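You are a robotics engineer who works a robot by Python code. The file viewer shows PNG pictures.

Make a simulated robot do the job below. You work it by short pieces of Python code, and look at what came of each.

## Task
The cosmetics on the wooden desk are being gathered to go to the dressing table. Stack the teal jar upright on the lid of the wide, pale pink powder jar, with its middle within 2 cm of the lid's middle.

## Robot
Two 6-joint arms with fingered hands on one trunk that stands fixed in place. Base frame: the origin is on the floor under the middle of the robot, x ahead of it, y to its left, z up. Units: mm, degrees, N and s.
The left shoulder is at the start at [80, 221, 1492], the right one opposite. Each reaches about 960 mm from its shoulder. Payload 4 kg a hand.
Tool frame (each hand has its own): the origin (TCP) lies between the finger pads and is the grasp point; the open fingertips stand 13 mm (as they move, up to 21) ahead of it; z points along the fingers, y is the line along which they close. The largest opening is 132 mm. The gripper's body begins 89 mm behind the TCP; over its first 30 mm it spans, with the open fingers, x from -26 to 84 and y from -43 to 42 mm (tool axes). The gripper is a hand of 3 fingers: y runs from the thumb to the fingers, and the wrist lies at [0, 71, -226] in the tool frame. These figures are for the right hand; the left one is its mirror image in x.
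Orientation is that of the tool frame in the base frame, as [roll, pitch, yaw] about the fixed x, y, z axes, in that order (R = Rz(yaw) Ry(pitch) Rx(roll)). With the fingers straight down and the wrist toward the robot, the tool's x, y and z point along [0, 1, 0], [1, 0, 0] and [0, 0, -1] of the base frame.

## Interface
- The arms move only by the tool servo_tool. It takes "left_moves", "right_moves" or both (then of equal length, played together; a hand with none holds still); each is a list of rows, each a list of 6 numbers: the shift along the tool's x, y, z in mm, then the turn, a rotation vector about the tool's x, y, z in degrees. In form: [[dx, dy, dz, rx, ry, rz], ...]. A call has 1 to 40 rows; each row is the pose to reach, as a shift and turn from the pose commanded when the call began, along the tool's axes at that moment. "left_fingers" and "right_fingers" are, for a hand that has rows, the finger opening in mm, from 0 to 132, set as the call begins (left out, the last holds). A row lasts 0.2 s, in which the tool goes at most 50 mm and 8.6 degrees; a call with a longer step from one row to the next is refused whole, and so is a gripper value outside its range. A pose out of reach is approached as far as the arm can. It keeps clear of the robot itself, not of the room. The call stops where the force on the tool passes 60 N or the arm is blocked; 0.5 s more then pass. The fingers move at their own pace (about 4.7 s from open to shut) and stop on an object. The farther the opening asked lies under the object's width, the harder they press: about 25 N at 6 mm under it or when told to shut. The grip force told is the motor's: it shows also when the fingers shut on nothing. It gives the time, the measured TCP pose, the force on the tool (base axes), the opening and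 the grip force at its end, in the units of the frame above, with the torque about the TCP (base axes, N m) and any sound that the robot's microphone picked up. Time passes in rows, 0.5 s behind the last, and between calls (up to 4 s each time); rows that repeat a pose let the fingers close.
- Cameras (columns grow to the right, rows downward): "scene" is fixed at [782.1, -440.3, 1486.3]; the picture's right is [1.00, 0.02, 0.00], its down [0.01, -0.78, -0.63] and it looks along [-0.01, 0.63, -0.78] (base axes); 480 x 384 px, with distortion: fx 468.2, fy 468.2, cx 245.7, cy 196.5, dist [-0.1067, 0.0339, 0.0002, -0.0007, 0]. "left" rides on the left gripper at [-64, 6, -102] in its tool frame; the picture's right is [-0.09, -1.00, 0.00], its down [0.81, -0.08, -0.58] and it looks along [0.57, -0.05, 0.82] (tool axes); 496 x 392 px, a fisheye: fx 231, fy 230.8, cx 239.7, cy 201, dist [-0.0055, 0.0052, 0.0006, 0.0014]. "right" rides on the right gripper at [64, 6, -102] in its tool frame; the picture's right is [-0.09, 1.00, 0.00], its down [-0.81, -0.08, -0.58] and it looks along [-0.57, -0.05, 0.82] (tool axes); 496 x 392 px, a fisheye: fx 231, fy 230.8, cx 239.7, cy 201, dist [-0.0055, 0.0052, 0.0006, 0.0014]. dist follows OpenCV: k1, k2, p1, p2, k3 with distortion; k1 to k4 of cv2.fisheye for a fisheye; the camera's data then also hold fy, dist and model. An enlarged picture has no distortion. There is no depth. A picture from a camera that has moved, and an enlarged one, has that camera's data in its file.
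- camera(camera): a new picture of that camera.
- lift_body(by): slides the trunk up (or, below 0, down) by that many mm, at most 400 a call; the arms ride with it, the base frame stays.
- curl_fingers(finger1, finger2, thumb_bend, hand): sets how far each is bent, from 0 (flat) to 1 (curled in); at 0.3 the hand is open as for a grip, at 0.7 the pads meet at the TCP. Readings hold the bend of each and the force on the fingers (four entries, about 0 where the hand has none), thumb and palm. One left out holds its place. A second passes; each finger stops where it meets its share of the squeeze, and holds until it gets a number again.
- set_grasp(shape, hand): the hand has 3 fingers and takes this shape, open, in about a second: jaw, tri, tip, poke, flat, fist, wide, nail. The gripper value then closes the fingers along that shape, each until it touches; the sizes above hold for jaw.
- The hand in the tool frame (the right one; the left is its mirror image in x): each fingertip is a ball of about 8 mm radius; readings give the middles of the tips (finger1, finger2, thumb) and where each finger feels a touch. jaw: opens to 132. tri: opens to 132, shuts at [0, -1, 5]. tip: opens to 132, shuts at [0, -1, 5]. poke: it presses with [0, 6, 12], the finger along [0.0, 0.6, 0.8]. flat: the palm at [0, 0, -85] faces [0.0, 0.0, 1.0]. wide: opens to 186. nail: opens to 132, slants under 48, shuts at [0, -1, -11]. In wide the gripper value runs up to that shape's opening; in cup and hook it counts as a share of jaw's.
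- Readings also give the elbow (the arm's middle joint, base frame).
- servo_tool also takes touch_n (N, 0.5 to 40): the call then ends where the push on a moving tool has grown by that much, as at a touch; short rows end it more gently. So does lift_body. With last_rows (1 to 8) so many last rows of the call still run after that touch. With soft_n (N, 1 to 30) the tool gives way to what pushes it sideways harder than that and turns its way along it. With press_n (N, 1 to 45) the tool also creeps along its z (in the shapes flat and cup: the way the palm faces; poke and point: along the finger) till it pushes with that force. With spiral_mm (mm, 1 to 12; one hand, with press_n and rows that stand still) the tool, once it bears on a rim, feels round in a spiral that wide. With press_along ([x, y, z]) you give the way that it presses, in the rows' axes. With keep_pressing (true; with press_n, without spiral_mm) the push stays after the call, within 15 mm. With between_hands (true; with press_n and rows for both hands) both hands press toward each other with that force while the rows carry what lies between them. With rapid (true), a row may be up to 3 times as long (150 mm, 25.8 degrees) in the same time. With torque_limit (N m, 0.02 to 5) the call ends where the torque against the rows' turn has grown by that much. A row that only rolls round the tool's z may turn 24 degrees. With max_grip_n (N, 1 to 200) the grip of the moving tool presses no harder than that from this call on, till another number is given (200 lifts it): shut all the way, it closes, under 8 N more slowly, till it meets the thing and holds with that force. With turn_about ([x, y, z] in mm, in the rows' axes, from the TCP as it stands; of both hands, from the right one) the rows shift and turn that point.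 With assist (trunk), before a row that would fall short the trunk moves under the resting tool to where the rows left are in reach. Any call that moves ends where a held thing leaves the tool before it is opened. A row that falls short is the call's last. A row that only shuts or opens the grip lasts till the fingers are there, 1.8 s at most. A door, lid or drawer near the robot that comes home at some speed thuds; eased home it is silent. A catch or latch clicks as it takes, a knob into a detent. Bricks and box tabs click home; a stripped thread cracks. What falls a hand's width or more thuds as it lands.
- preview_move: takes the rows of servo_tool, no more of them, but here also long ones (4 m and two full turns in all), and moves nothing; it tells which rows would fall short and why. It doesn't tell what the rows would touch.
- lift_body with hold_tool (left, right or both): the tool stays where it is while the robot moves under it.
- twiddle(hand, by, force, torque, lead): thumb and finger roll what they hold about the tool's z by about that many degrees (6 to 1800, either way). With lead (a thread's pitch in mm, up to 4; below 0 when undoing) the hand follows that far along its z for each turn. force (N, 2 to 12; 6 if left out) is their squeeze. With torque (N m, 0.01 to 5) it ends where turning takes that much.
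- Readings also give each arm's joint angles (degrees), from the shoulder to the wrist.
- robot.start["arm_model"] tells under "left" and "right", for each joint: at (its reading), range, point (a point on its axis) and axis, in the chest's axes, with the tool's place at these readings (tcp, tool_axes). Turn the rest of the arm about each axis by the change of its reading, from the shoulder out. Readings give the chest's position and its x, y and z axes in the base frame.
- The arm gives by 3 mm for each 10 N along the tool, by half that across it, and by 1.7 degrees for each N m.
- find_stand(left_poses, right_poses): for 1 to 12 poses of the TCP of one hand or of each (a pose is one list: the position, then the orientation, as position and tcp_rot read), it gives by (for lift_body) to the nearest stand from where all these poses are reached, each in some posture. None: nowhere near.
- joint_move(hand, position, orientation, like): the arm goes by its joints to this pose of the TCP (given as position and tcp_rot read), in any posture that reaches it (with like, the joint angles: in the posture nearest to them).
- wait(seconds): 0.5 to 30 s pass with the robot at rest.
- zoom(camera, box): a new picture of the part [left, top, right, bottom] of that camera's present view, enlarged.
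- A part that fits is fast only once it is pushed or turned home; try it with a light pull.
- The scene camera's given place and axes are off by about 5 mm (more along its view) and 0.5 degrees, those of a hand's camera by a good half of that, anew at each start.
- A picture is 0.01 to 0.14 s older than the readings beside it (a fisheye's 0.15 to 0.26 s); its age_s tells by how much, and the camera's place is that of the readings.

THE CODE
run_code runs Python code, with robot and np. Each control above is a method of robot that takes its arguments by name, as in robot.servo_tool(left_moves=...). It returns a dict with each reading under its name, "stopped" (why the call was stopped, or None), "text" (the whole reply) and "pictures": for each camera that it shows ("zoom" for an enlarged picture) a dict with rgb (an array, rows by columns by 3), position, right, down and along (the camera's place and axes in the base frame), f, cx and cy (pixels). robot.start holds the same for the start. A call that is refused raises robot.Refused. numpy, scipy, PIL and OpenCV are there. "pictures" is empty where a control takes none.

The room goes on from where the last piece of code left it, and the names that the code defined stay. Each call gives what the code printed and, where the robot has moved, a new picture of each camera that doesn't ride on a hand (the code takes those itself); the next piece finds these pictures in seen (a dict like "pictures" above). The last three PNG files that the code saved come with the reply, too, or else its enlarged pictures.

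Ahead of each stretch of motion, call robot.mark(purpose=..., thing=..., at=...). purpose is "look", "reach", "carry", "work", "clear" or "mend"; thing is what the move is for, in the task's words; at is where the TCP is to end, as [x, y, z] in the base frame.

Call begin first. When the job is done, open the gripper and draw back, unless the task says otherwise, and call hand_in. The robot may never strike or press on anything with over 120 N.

Request:
begin()

```text
The code runs in /workdir/runs/start0.
t: 0.0
left_position: [727.2, 221.0, 960.0]
left_tcp_rot: [151.4, 0.0, 90.0]
left_ft_force: [0.4, 0.8, -0.6]
left_ft_torque: [0.0, -0.01, 0.03]
left_grip_width: 131.9
left_grip_force: 0.0
left_shape: jaw
left_bend: [0.3, 0.3, 0.3]
left_finger forces: [0.0, 0.1, 0.0, 0.0, 0.0, 0.0]
left_fingertips: [[-11.3, 74.0, 5.0], [11.7, 74.6, 5.3], [0.1, -74.7, 3.2]]
left_joint angles: [0.0, 36.6, 0.0, 56.7, 0.0, -104.6, 0.0]
left_elbow: [335.5, 221.5, 1214.9]
right_position: [657.7, -214.9, 948.6]
right_tcp_rot: [-180.0, -0.1, 89.9]
right_ft_force: [1.0, 0.7, 0.7]
right_ft_torque: [0.02, 0.0, -0.01]
right_grip_width: 131.6
right_grip_force: 0.1
right_shape: jaw
right_bend: [0.3, 0.3, 0.3]
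right_finger forces: [0.0, 0.0, 0.0, 0.0, 0.1, 0.0]
right_fingertips: [[11.7, 74.4, 5.2], [-11.9, 73.7, 5.4], [0.2, -74.4, 3.6]]
right_joint angles: [-0.5, 53.1, 0.0, 22.9, 0.3, -115.9, 0.5]
right_elbow: [403.0, -219.9, 1300.5]
trunk travel left (down, up): [-745.0, 95.0]
chest position: [6.2, 0.9, 1491.8]
chest axes: [[1.0, 0.0, -0.0039], [0.0, 1.0, 0.0], [0.0039, 0.0, 1.0]]
at 0 s; pictures: scene
```

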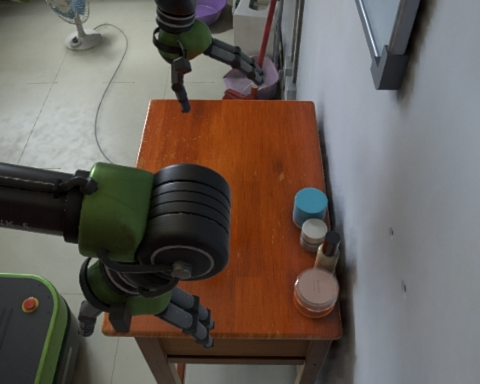

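```python
from PIL import Image
import json
def save(p,name,scale=1):
    im=Image.fromarray(p['rgb'])
    if scale!=1: im=im.resize((int(im.width*scale),int(im.height*scale)),Image.BICUBIC)
    im.save(name)
def info(p):
    print({k:(np.round(v,4).tolist() if not isinstance(v,str) else v) for k,v in p.items() if k!='rgb'}, p['rgb'].shape)
print(robot.start.keys())
info(robot.start['pictures']['scene'])
z=robot.zoom(camera='scene',box=[250,175,390,330]); Z0=z['pictures']['zoom']; info(Z0); save(Z0,'z0.png')
l=robot.camera(camera='left'); L0=l['pictures']['left']; info(L0); save(L0,'l0.png',2)
r=robot.camera(camera='right'); R0=r['pictures']['right']; info(R0); save(R0,'r0.png',2)
print(robot.start['arm_model'])
```

```text
dict_keys(['stopped', 'text', 't', 'left_position', 'left_tcp_rot', 'left_ft_force', 'left_ft_torque', 'left_grip_width', 'left_grip_force', 'left_shape', 'left_bend', 'left_finger forces', 'left_fingertips', 'left_joint angles', 'left_elbow', 'right_position', 'right_tcp_rot', 'right_ft_force', 'right_ft_torque', 'right_grip_width', 'right_grip_force', 'right_shape', 'right_bend', 'right_finger forces', 'right_fingertips', 'right_joint angles', 'right_elbow', 'trunk travel left (down, up)', 'chest position', 'chest axes', 'pictures', 'arm_model'])
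{'position': [782.1, -440.3, 1486.3], 'right': [0.9999, 0.0163, 0.0], 'down': [0.0127, -0.7793, -0.6265], 'along': [-0.0102, 0.6264, -0.7794], 'f': 468.2, 'cx': 245.7, 'cy': 196.5, 'fy': 468.2, 'dist': [-0.1067, 0.0339, 0.0002, -0.0007, 0.0], 'model': 'radial', 'age_s': 0.097} (384, 480, 3)
{'position': [782.1, -440.3, 1486.3], 'right': [0.9999, 0.0163, 0.0], 'down': [0.0127, -0.7793, -0.6265], 'along': [-0.0102, 0.6264, -0.7794], 'f': 1139.8, 'cx': 55.7, 'cy': 52.8, 'age_s': 0.097} (384, 480, 3)
{'position': [684.9, 156.2, 1053.6], 'right': [-0.8742, -0.0923, -0.4767], 'down': [-0.3413, 0.815, 0.4683], 'along': [0.3453, 0.572, -0.744], 'f': 231.0, 'cx': 239.7, 'cy': 201.0, 'fy': 230.8, 'dist': [-0.0055, 0.0052, 0.0006, 0.0014], 'model': 'fisheye', 'age_s': 0.233} (392, 496, 3)
{'position': [664.5, -152.4, 1051.4], 'right': [0.9958, -0.0913, -0.0007], 'down': [-0.0742, -0.8138, 0.5763], 'along': [-0.0532, -0.5739, -0.8172], 'f': 231.0, 'cx': 239.7, 'cy': 201.0, 'fy': 230.8, 'dist': [-0.0055, 0.0052, 0.0006, 0.0014], 'model': 'fisheye', 'age_s': 0.227} (392, 496, 3)
{'left': {'at': [0.0, 36.64, 0.0, 56.73, 0.0, -104.57, 0.02], 'range': [[-107.0, 107.0], [-66.0, 124.0], [0.0, 0.0], [2.0, 147.0], [-164.0, 164.0], [-115.0, 115.0], [-172.0, 172.0]], 'point': [[73.8, 220.8, 104.0], [74.2, 220.8, 0.4], [141.7, 220.8, -89.6], [329.5, 220.8, -276.8], [441.1, 220.8, -307.8], [673.2, 220.8, -293.3], [659.9, 220.8, -362.0]], 'axis': [[-0.0039, 0.0, 1.0], [0.0, -1.0, 0.0], [0.0, 0.0, 0.0], [0.0, -1.0, 0.0], [-0.998, 0.0, -0.0626], [0.0, -1.0, 0.0], [0.1904, 0.0, 0.9817]], 'slides': [False, False, False, False, False, False, False], 'tcp': [720.9, 220.9, -524.9], 'tool_axes': [[-0.0003, 1.0, 0.0], [0.8744, 0.0003, 0.4852], [0.4852, 0.0002, -0.8744]]}, 'right': {'at': [-0.47, 53.12, 0.0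, 22.88, 0.34, -115.87, 0.51], 'range': [[-107.0, 107.0], [-66.0, 124.0], [0.0, 0.0], [2.0, 147.0], [-164.0, 164.0], [-115.0, 115.0], [-172.0, 172.0]], 'point': [[73.8, -220.9, 104.0], [74.2, -220.9, 0.4], [164.5, -220.1, -66.7], [397.7, -218.2, -193.0], [494.9, -217.4, -256.0], [720.8, -215.5, -311.3], [676.1, -215.5, -365.2]], 'axis': [[0.0039, 0.0, -1.0], [0.0082, -1.0, 0.0], [0.0, 0.0, 0.0], [0.0082, -1.0, 0.0], [0.9712, 0.008, -0.2382], [0.0069, -1.0, -0.0057], [-0.6381, 0.0, -0.77]], 'slides': [False, False, False, False, False, False, False], 'tcp': [651.5, -215.5, -537.4], 'tool_axes': [[0.0, 1.0, 0.0], [1.0, 0.0, 0.0061], [0.0061, 0.0, -1.0]]}}
at 0 s; pictures: z0.png, l0.png, r0.png
```

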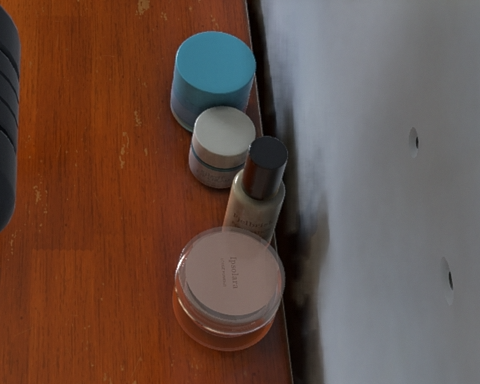

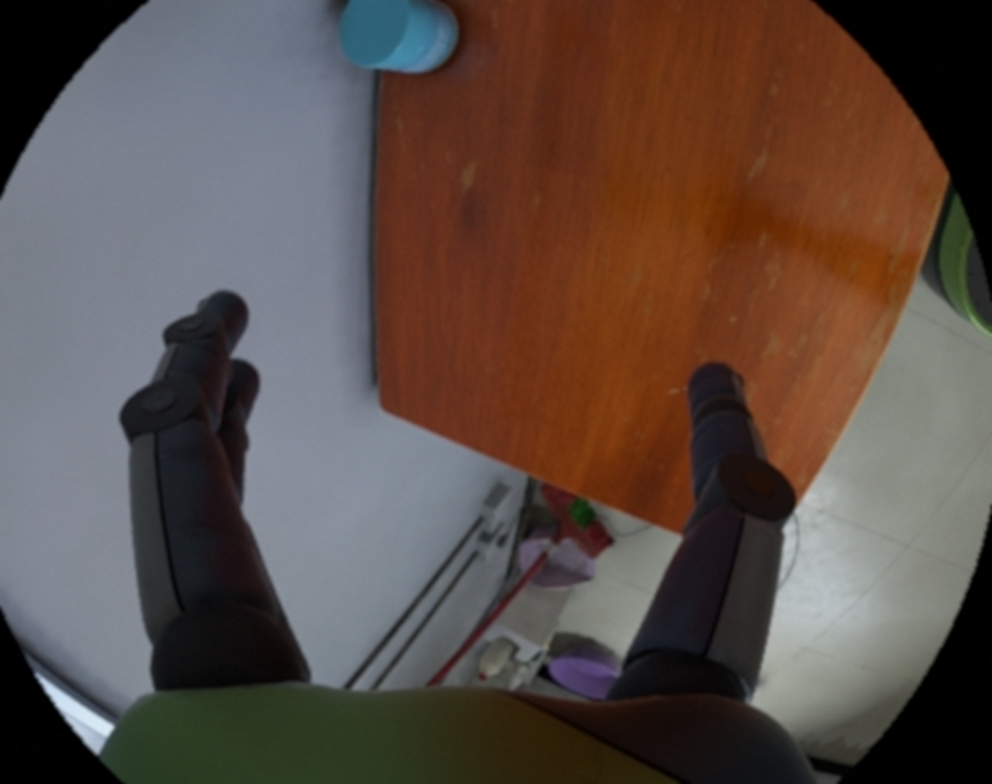

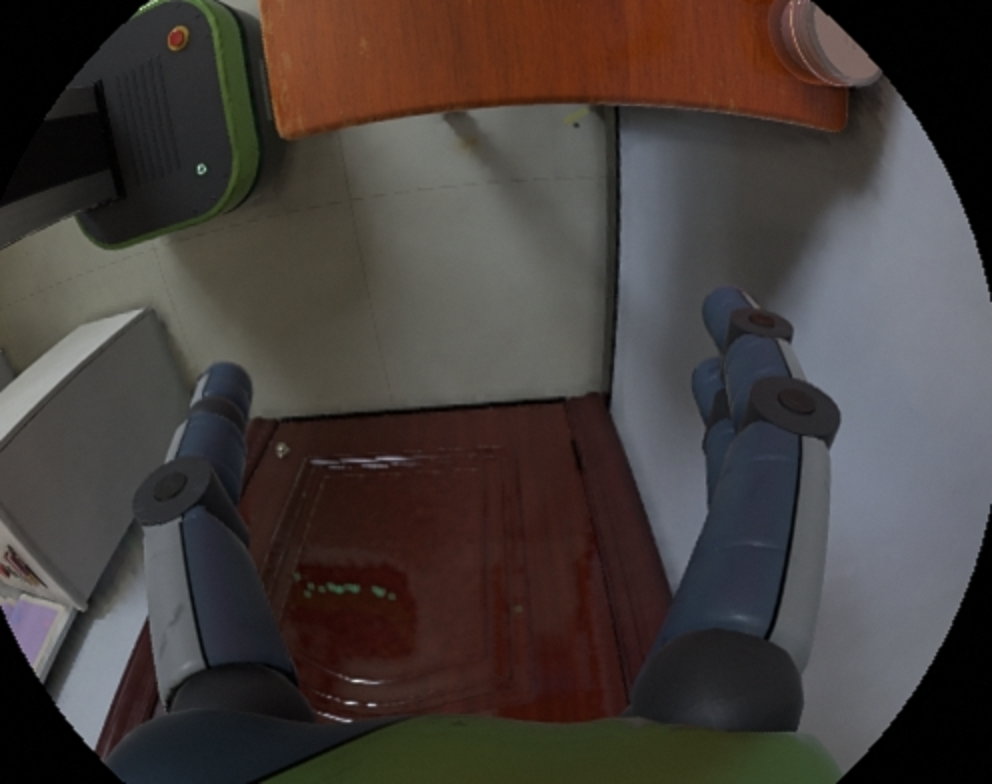

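```python
import cv2
from scipy.spatial.transform import Rotation as Rot
def ray(p,u,v):
    K=np.array([[p['f'],0,p['cx']],[0,p.get('fy',p['f']),p['cy']],[0,0,1.]])
    pt=np.array([[[u,v]]],float)
    m=p.get('model')
    if m=='fisheye': x,y=cv2.fisheye.undistortPoints(pt,K,np.array(p['dist']))[0,0]
    elif m=='radial': x,y=cv2.undistortPoints(pt,K,np.array(p['dist']))[0,0]
    else: x=(u-p['cx'])/p['f']; y=(v-p['cy'])/p['f']
    d=x*np.array(p['right'])+y*np.array(p['down'])+np.array(p['along'])
    return np.array(p['position'],float), d/np.linalg.norm(d)
def proj(p,P):
    P=np.atleast_2d(np.array(P,float))-np.array(p['position'])
    C=np.stack([P@np.array(p['right']),P@np.array(p['down']),P@np.array(p['along'])],1)
    K=np.array([[p['f'],0,p['cx']],[0,p.get('fy',p['f']),p['cy']],[0,0,1.]])
    m=p.get('model')
    if m=='fisheye': return cv2.fisheye.projectPoints(C[None],np.zeros(3),np.zeros(3),K,np.array(p['dist']))[0][0]
    if m=='radial': return cv2.projectPoints(C,np.zeros(3),np.zeros(3),K,np.array(p['dist']))[0][:,0]
    return C[:,:2]/C[:,2:]*p['f']+[p['cx'],p['cy']]
def tri(*rs):
    A=np.zeros((3,3));b=np.zeros(3)
    for o,d in rs:
        M=np.eye(3)-np.outer(d,d);A+=M;b+=M@o
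    X=np.linalg.solve(A,b)
    return X,[round(float(np.linalg.norm(np.cross(X-o,d))),1) for o,d in rs]
def onz(p,u,v,z):
    o,d=ray(p,u,v); return o+d*(z-o[2])/d[2]
S0=robot.start['pictures']['scene']
print('far wall corner',tri(ray(S0,313,101),ray(L0,381/2,407/2)))
print('near wall corner',tri(ray(S0,341,339),ray(R0,846/2,131/2)))
print('near robot corner',tri(ray(S0,102,333),ray(R0,281/2,139/2)))
print('teal top',tri(ray(Z0,215,62),ray(L0,375/2,27/2)))
Z1=robot.zoom(camera='scene',box=[275,180,355,244])['pictures']['zoom']; save(Z1,'z1.png',2); info(Z1)
Z2=robot.zoom(camera='scene',box=[278,258,358,322])['pictures']['zoom']; save(Z2,'z2.png',2); info(Z2)
Z3=robot.zoom(camera='scene',box=[280,212,360,276])['pictures']['zoom']; save(Z3,'z3.png',2); info(Z3)
```

```text
far wall corner (array([927.70180946, 431.71747364, 764.67103563]), [1.8, 1.8])
near wall corner (array([ 934.31423412, -144.53475415,  754.00055617]), [2.9, 2.9])
near robot corner (array([ 538.42125775, -143.65831611,  753.48587036]), [1.6, 1.6])
teal top (array([894.49720521,  94.44107159, 814.1549983 ]), [1.6, 1.6])
{'position': [782.1, -440.3, 1486.3], 'right': [0.9999, 0.0163, 0.0], 'down': [0.0127, -0.7793, -0.6265], 'along': [-0.0102, 0.6264, -0.7794], 'f': 2779.8, 'cx': -174.0, 'cy': 99.1, 'age_s': 0.097} (384, 480, 3)
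{'position': [782.1, -440.3, 1486.3], 'right': [0.9999, 0.0163, 0.0], 'down': [0.0127, -0.7793, -0.6265], 'along': [-0.0102, 0.6264, -0.7794], 'f': 2742.6, 'cx': -188.7, 'cy': -361.5, 'age_s': 0.097} (384, 480, 3)
{'position': [782.1, -440.3, 1486.3], 'right': [0.9999, 0.0163, 0.0], 'down': [0.0127, -0.7793, -0.6265], 'along': [-0.0102, 0.6264, -0.7794], 'f': 2771.0, 'cx': -203.5, 'cy': -91.5, 'age_s': 0.097} (384, 480, 3)
at 0 s; pictures: z1.png, z2.png, z3.png
```

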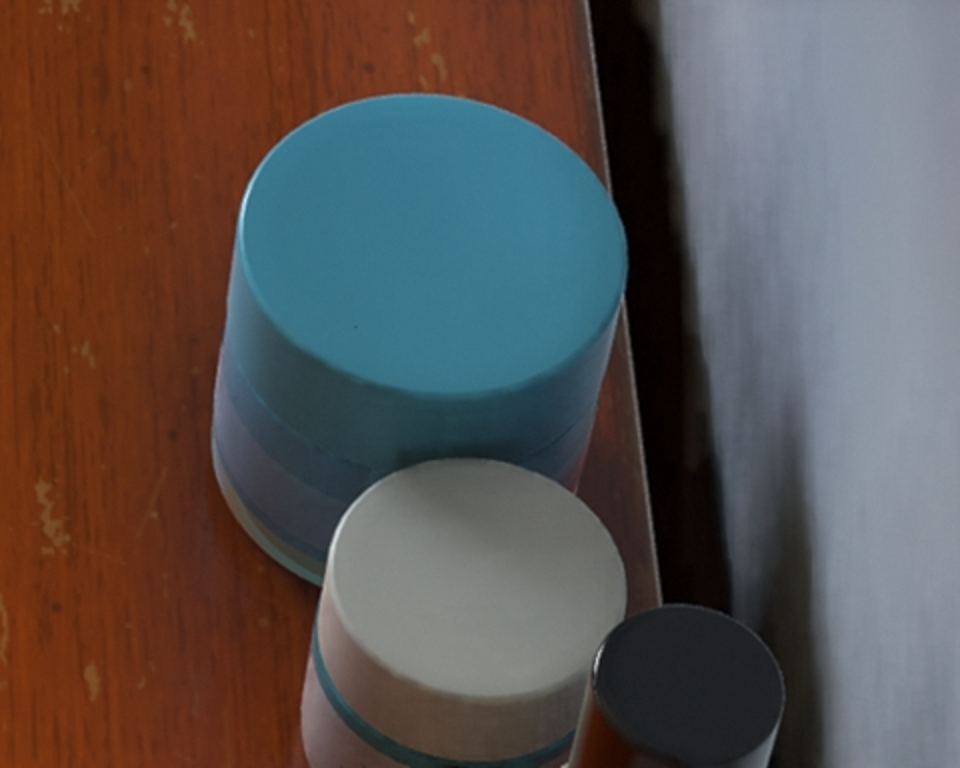

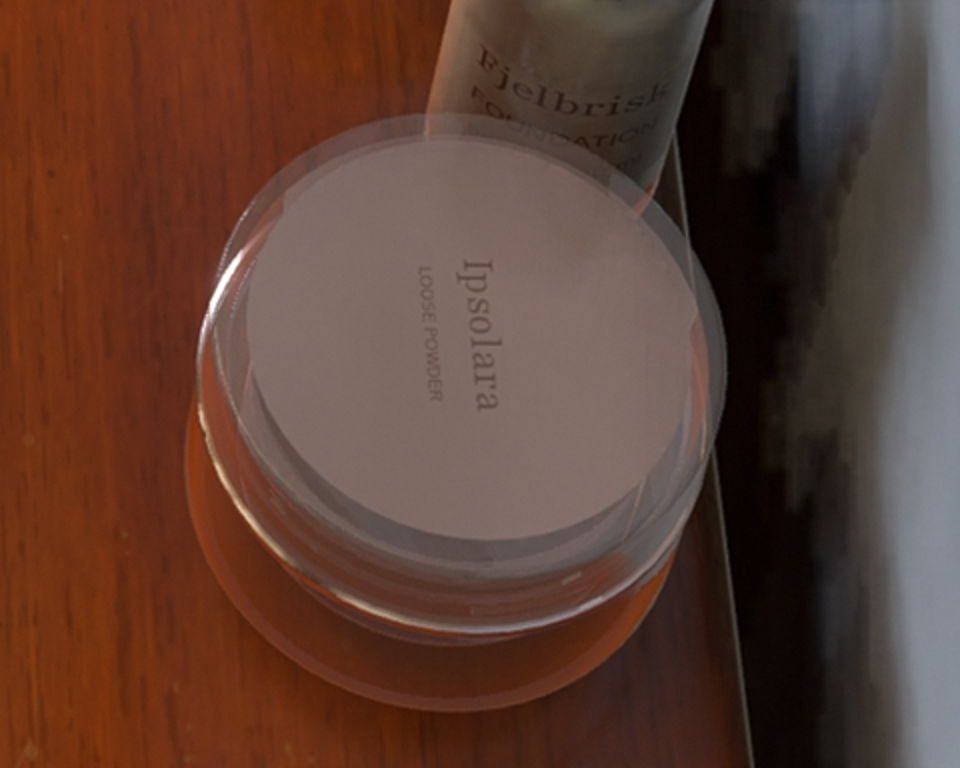

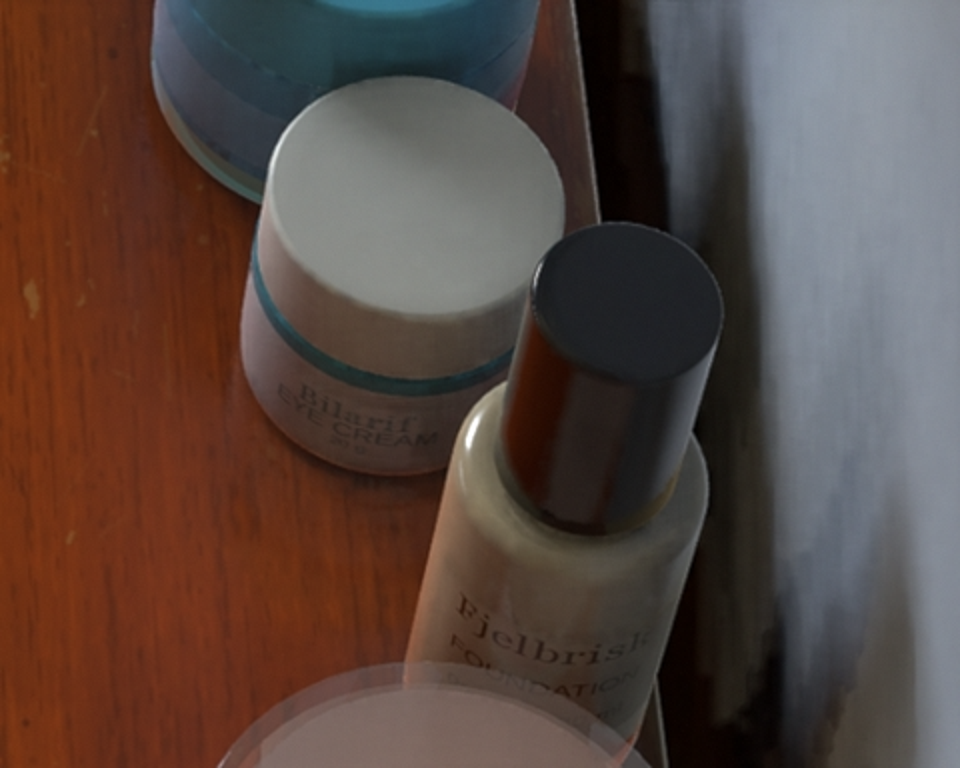

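```python
ZL=robot.zoom(camera='left',box=[150,0,250,80])['pictures']['zoom']; save(ZL,'zl.png',2); info(ZL)
ZR=robot.zoom(camera='right',box=[365,0,465,80])['pictures']['zoom']; save(ZR,'zr.png',2); info(ZR)
ZW=robot.zoom(camera='scene',box=[180,0,480,240])['pictures']['zoom']; save(ZW,'zw.png',2); info(ZW)
```

```text
{'position': [684.9, 156.2, 1053.6], 'right': [-0.8742, -0.0923, -0.4767], 'down': [-0.3413, 0.815, 0.4683], 'along': [0.3453, 0.572, -0.744], 'f': 703.2, 'cx': 427.9, 'cy': 903.5, 'age_s': 0.233} (496, 496, 3)
{'position': [664.5, -152.4, 1051.4], 'right': [0.9958, -0.0913, -0.0007], 'down': [-0.0742, -0.8138, 0.5763], 'along': [-0.0532, -0.5739, -0.8172], 'f': 332.9, 'cx': -218.1, 'cy': 713.7, 'age_s': 0.227} (496, 496, 3)
{'position': [782.1, -440.3, 1486.3], 'right': [0.9999, 0.0163, 0.0], 'down': [0.0127, -0.7793, -0.6265], 'along': [-0.0102, 0.6264, -0.7794], 'f': 718.9, 'cx': 103.2, 'cy': 315.3, 'age_s': 0.097} (384, 480, 3)
at 0 s; pictures: zl.png, zr.png, zw.png
```

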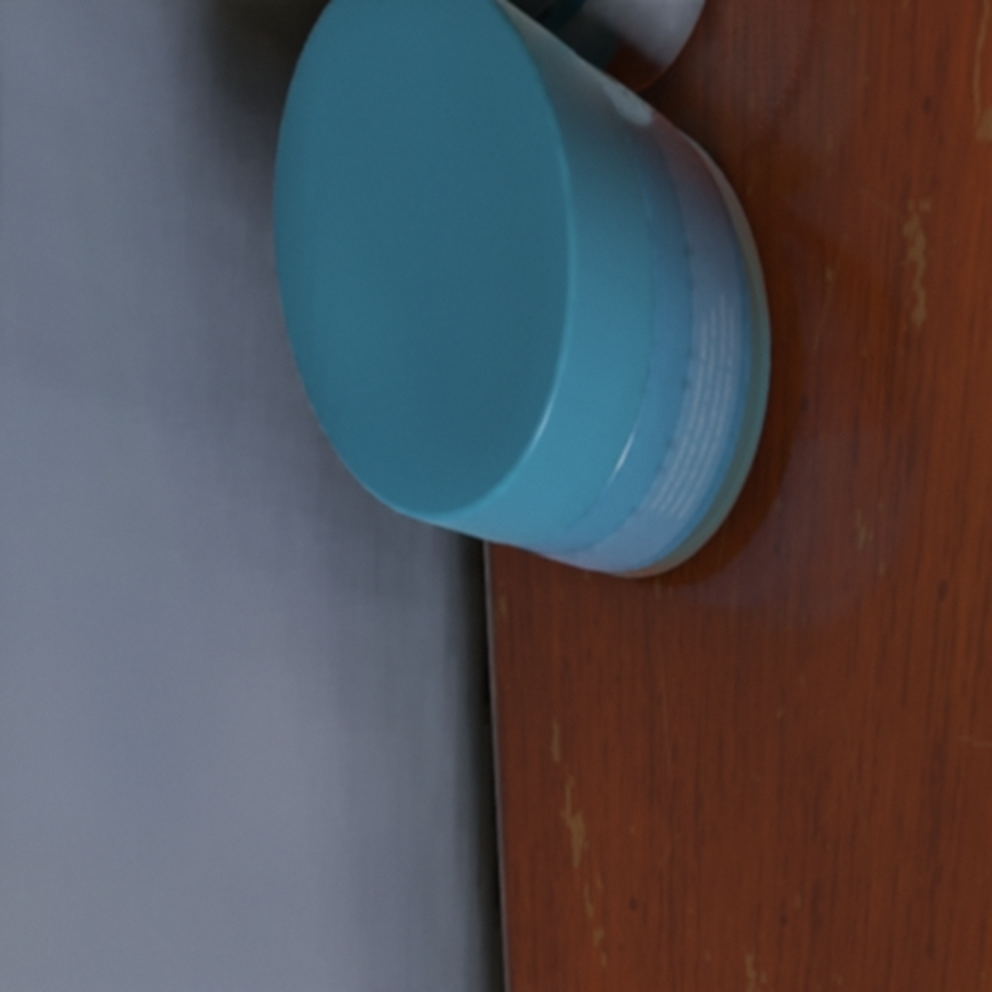

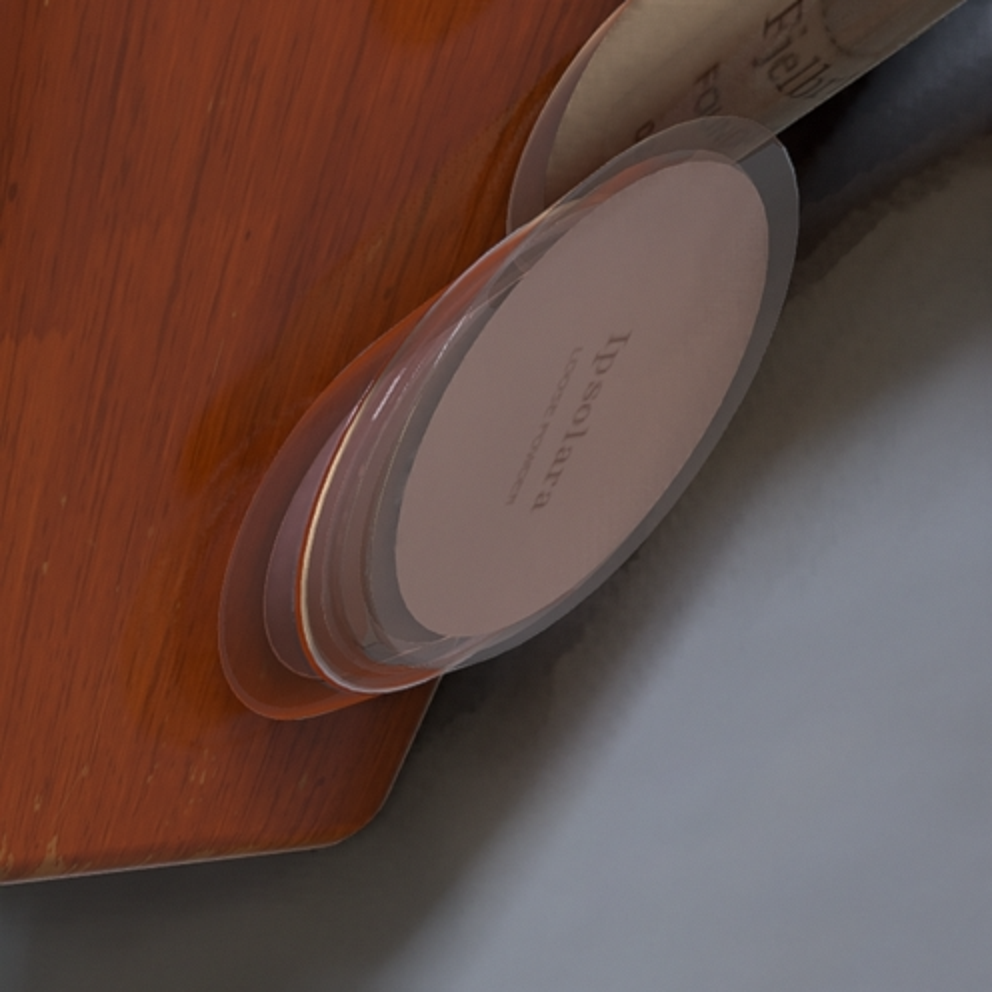

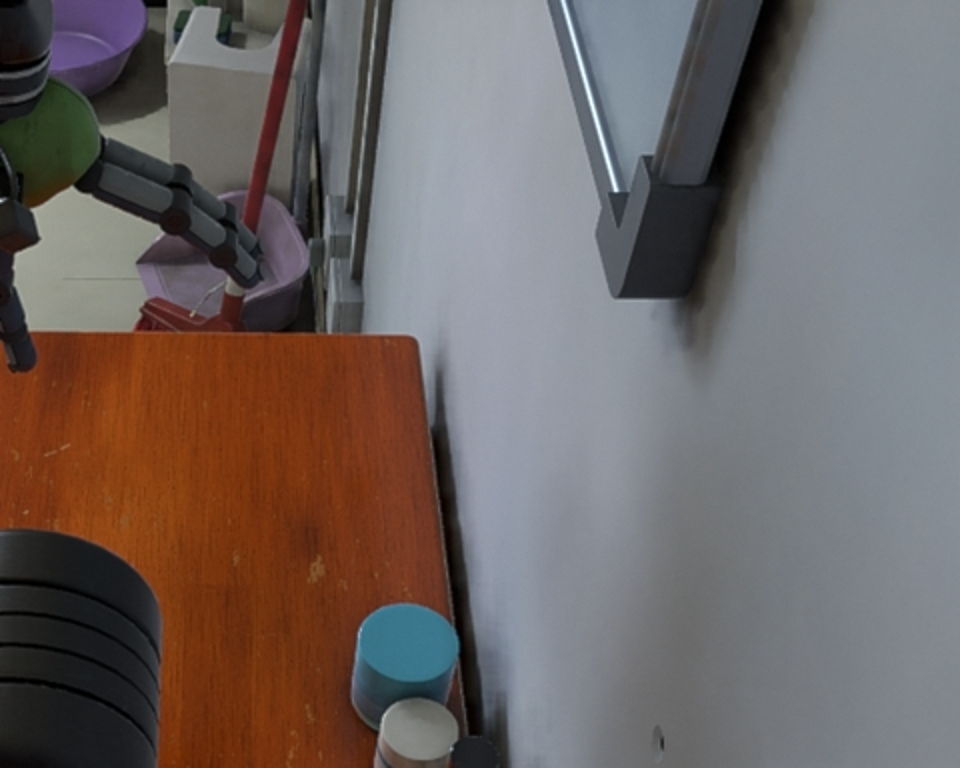

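```python
from scipy.optimize import least_squares
np.set_printoptions(precision=1,suppress=True)
def fitc(obs,x0,z=None,r=None):
    def res(q):
        zz=q[2] if z is None else z; rr=q[3] if r is None else r
        out=[]
        for p,pts in obs:
            for u,v in pts:
                X=onz(p,(u-.5)/2,(v-.5)/2,zz); out.append(np.hypot(X[0]-q[0],X[1]-q[1])-rr)
        return out
    s=least_squares(res,x0); q=s.x.copy()
    if z is not None:q[2]=z
    if r is not None:q[3]=r
    return q,round(float(np.std(s.fun)),2)
tt1=[(243,215),(300,128),(420,94),(540,125),(610,195),(626,260),(590,338),(530,380),(450,393),(350,372),(270,305)]
ttl=[(330,0),(290,80),(274,200),(290,340),(340,455),(400,511),(440,514),(500,482),(548,410),(572,280),(563,150),(530,50),(497,0)]
print('teal top',fitc([(Z1,tt1),(ZL,ttl)],[894,94,814,30]))
tb1=[(212,440),(225,497),(265,550),(320,585)]; tbl=[(700,145),(745,215),(770,330),(755,450),(715,535),(660,573)]
print('teal bottom',fitc([(Z1,tb1),(ZL,tbl)],[894,94,755,30]))
h=lambda p,u,v: ray(p,(u-.5)/2,(v-.5)/2)
print('mark', tri(h(Z1,48,500),h(ZL,915,245)), tri(h(Z1,85,352),h(ZL,863,530)), tri(h(Z1,435,65),h(ZL,557,742)), tri(h(ZW,316,570),h(ZL,757,985)))
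print('I',tri(h(Z2,478,263),h(ZR,620,336)),'a',tri(h(Z2,487,410),h(ZR,540,510)))
pt2=[(440,113),(340,135),(260,195),(540,125),(630,175),(700,260),(726,350)]
ptr=[(720,116),(660,135),(775,135),(799,200),(780,310),(720,440),(630,560),(530,640)]
print('powder top',fitc([(Z2,pt2),(ZR,ptr)],[894,-80,790,38]))
pb2=[(185,460),(205,550),(270,640),(360,695),(460,712),(560,690),(640,620)]
pbr=[(400,320),(310,405),(250,505),(219,620),(235,690),(285,720),(350,705)]
print('powder bottom',fitc([(Z2,pb2),(ZR,pbr)],[894,-80,755,38]))
pi2=[(247,320),(280,210),(350,153),(450,138),(560,160),(650,230),(697,330),(670,450),(590,520),(490,540),(370,510),(280,425)]
pir=[(700,160),(750,185),(768,250),(735,380),(660,510),(570,595),(470,637),(415,615),(396,550),(425,430),(500,300),(600,200)]
print('powder inner',fitc([(Z2,pi2),(ZR,pir)],[894,-80,790,33]))
et=[(270,185),(300,115),(400,76),(500,103),(555,165),(563,215),(520,285),(430,316),(340,295),(285,240)]
eb=[(241,340),(262,405),(320,458),(390,475),(440,470)]
for z in (795,800,805): print('eye top',fitc([(Z3,et)],[894,40,z,22],z=z))
print('eye bot',fitc([(Z3,eb)],[894,40,755,22],z=757))
bt=[(533,290),(560,240),(620,222),(690,250),(722,310),(700,362),(640,380),(570,355)]
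for z in (840,850,860,870): print('bottle top',fitc([(Z3,bt)],[894,0,z,12],z=z))
print('bottle bot',fitc([(ZR,[(508,225),(520,160),(560,80),(620,5)]),(Z2,[(425,130),(655,190),(640,215)])],[905,-20,755,17],z=756))
for u,v in [(588,10),(625,300),(660,590)]: print(onz(Z1,u/2,v/2,756))
for u,v in [(487,560),(505,980)]: print(onz(ZL,u/2,v/2,756))
print('wall at floor', onz(R0,618/2,130/2,0), onz(R0,612/2,380/2,0), onz(R0,603/2,130/2,0),onz(R0,618/2,130/2,100), onz(R0,612/2,380/2,100))
for X in (945,950,960):
    o,d=h(ZW,690,297); print('board corner',o+d*(X-o[0])/d[0])
```

```text
teal top (array([894.9,  92. , 817.6,  29.3]), 1.16)
teal bottom (array([895.1,  91.7, 762.4,  29.5]), 1.69)
mark (array([838.1,  79.9, 764.8]), [1.5, 1.5]) (array([845.7, 113.3, 760.6]), [2.0, 2.0]) (array([899.5, 150.5, 786.1]), [2.5, 2.5]) (array([846.7, 181.6, 783. ]), [4.9, 4.9])
I (array([895.3, -66.3, 804.3]), [0.2, 0.2]) a (array([894.5, -89.4, 805.4]), [0.2, 0.2])
powder top (array([893.2, -77.9, 804.1,  35.5]), 0.25)
powder bottom (array([893. , -77.5, 761.1,  36. ]), 0.39)
powder inner (array([893.2, -77.6, 804.7,  31.1]), 0.55)
eye top (array([899. ,  44.1, 795. ,  22.2]), 0.21)
eye top (array([898.2,  40.6, 800. ,  22. ]), 0.2)
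eye top (array([897.3,  37. , 805. ,  21.9]), 0.2)
eye bot (array([898.4,  40.3, 757. ,  22.5]), 0.14)
bottle top (array([919.7,  -5.1, 840. ,  13.2]), 0.19)
bottle top (array([917.6, -11.9, 850. ,  13. ]), 0.19)
bottle top (array([915.4, -18.6, 860. ,  12.7]), 0.19)
bottle top (array([913.3, -25.3, 870. ,  12.5]), 0.18)
bottle bot (array([915.1, -20.5, 756. ,  17.1]), 0.57)
[934.  191.1 756. ]
[934.5 127.6 756. ]
[934.6  69.1 756. ]
[937.3 119.8 756. ]
[937.4 194.5 756. ]
wall at floor [ 967.1 -187.7    0. ] [ 968.8 -849.8    0. ] [ 932.5 -188.3    0. ] [ 938.3 -184.4  100. ] [ 939.8 -783.5  100. ]
board corner [ 945.   -30.1 1166.5]
board corner [ 950.   -17.5 1156.6]
board corner [ 960.     7.7 1137. ]
at 0 s; pictures: none, as the robot has not moved
```

```python
ZA=robot.zoom(camera='right',box=[240,40,380,220])['pictures']['zoom']; save(ZA,'za.png',2); info(ZA)
ZB=robot.zoom(camera='left',box=[160,220,300,350])['pictures']['zoom']; save(ZB,'zb.png',2); info(ZB)
ZC=robot.zoom(camera='scene',box=[220,0,350,110])['pictures']['zoom']; save(ZC,'zc.png',2); info(ZC)
```

```text
{'position': [664.5, -152.4, 1051.4], 'right': [0.9958, -0.0913, -0.0007], 'down': [-0.0742, -0.8138, 0.5763], 'along': [-0.0532, -0.5739, -0.8172], 'f': 453.1, 'cx': 50.2, 'cy': 453.1, 'age_s': 0.227} (496, 496, 3)
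{'position': [684.9, 156.2, 1053.6], 'right': [-0.8742, -0.0923, -0.4767], 'down': [-0.3413, 0.815, 0.4683], 'along': [0.3453, 0.572, -0.744], 'f': 671.8, 'cx': 285.0, 'cy': -46.7, 'age_s': 0.233} (496, 496, 3)
{'position': [782.1, -440.3, 1486.3], 'right': [0.9999, 0.0163, 0.0], 'down': [0.0127, -0.7793, -0.6265], 'along': [-0.0102, 0.6264, -0.7794], 'f': 1569.8, 'cx': 104.4, 'cy': 675.2, 'age_s': 0.097} (384, 480, 3)
at 0 s; pictures: za.png, zb.png, zc.png
```

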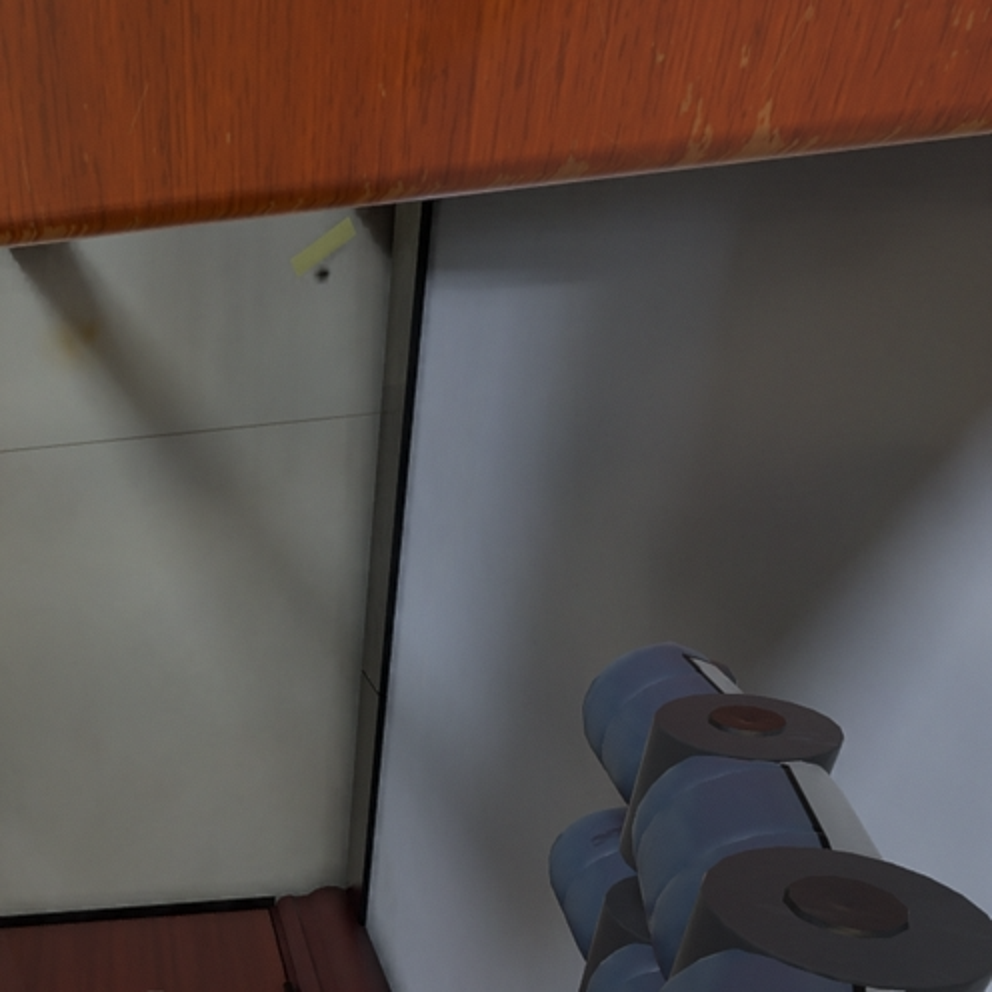

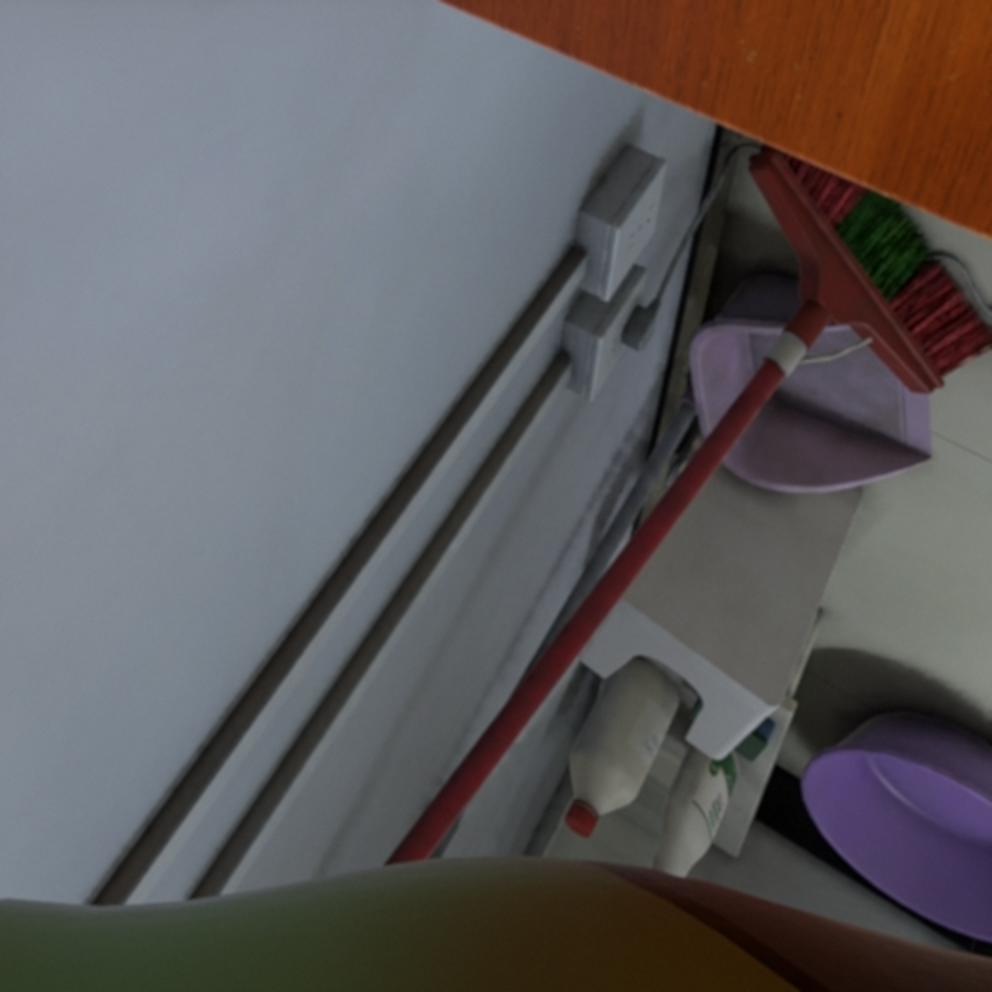

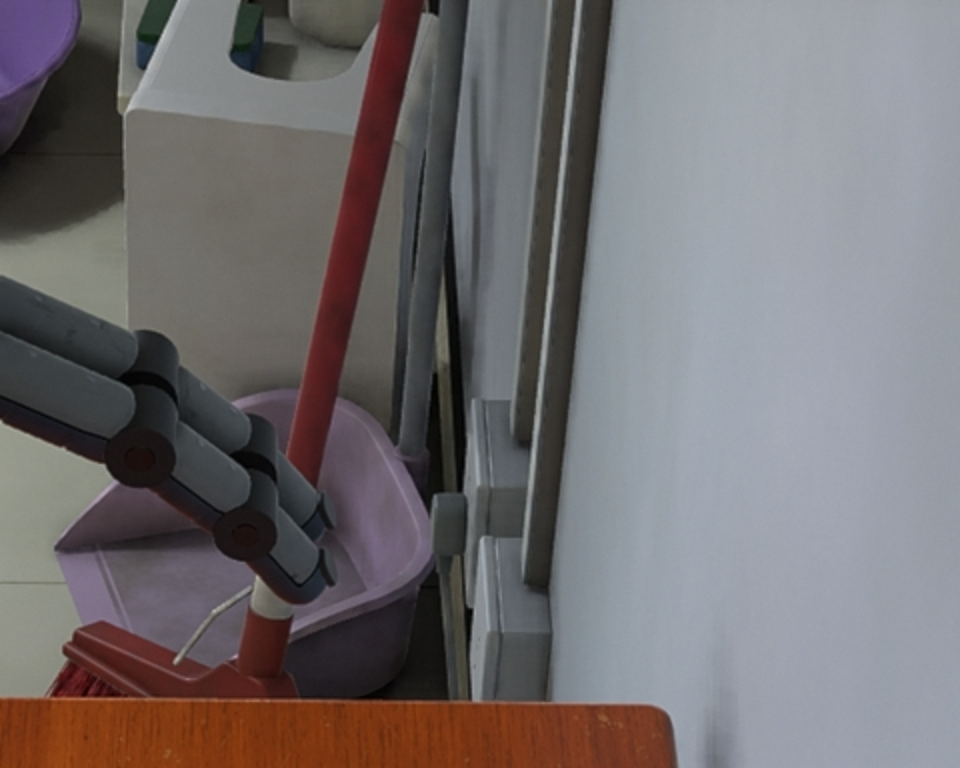

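```python
def oz(p,u,v,z): return onz(p,(u-.5)/2,(v-.5)/2,z)
def ox(p,u,v,X):
    o,d=h(p,u,v); return o+d*(X-o[0])/d[0]
a=oz(ZA,395,210,0); b=oz(ZA,350,880,0); print(a,b, oz(ZA,362,671,0))
t=ox(ZA,421,205,a[0]); print(t, oz(ZA,432,203,t[2]))
print('socket wall corner',tri(h(ZC,551,632),h(ZB,580,211)), 'front',tri(h(ZC,487,631),h(ZB,619,228)))
print('skirt far',oz(ZC,452,690,0),oz(ZB,722,250,0))
ZD=robot.zoom(camera='scene',box=[140,0,280,120])['pictures']['zoom']; save(ZD,'zd.png',2); info(ZD)
ZE=robot.zoom(camera='scene',box=[60,230,240,370])['pictures']['zoom']; save(ZE,'ze.png',2); info(ZE)
```

```text
[ 937.3 -133.9    0. ] [ 945.1 -877.     0. ] [ 939.5 -574.7    0. ]
[ 937.3 -134.    83.1] [ 946.4 -133.5   83.1]
socket wall corner (array([939.8, 891.5, 432.9]), [2.7, 2.7]) front (array([904.7, 878.2, 443.2]), [3.0, 3.0])
skirt far [ 930. 1377.    0.] [ 932.9 1351.7    0. ]
{'position': [782.1, -440.3, 1486.3], 'right': [0.9999, 0.0163, 0.0], 'down': [0.0127, -0.7793, -0.6265], 'along': [-0.0102, 0.6264, -0.7794], 'f': 1445.2, 'cx': 352.7, 'cy': 621.0, 'age_s': 0.097} (384, 480, 3)
{'position': [782.1, -440.3, 1486.3], 'right': [0.9999, 0.0163, 0.0], 'down': [0.0127, -0.7793, -0.6265], 'along': [-0.0102, 0.6264, -0.7794], 'f': 1211.0, 'cx': 494.5, 'cy': -82.6, 'age_s': 0.097} (384, 480, 3)
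at 0 s; pictures: zd.png, ze.png
```

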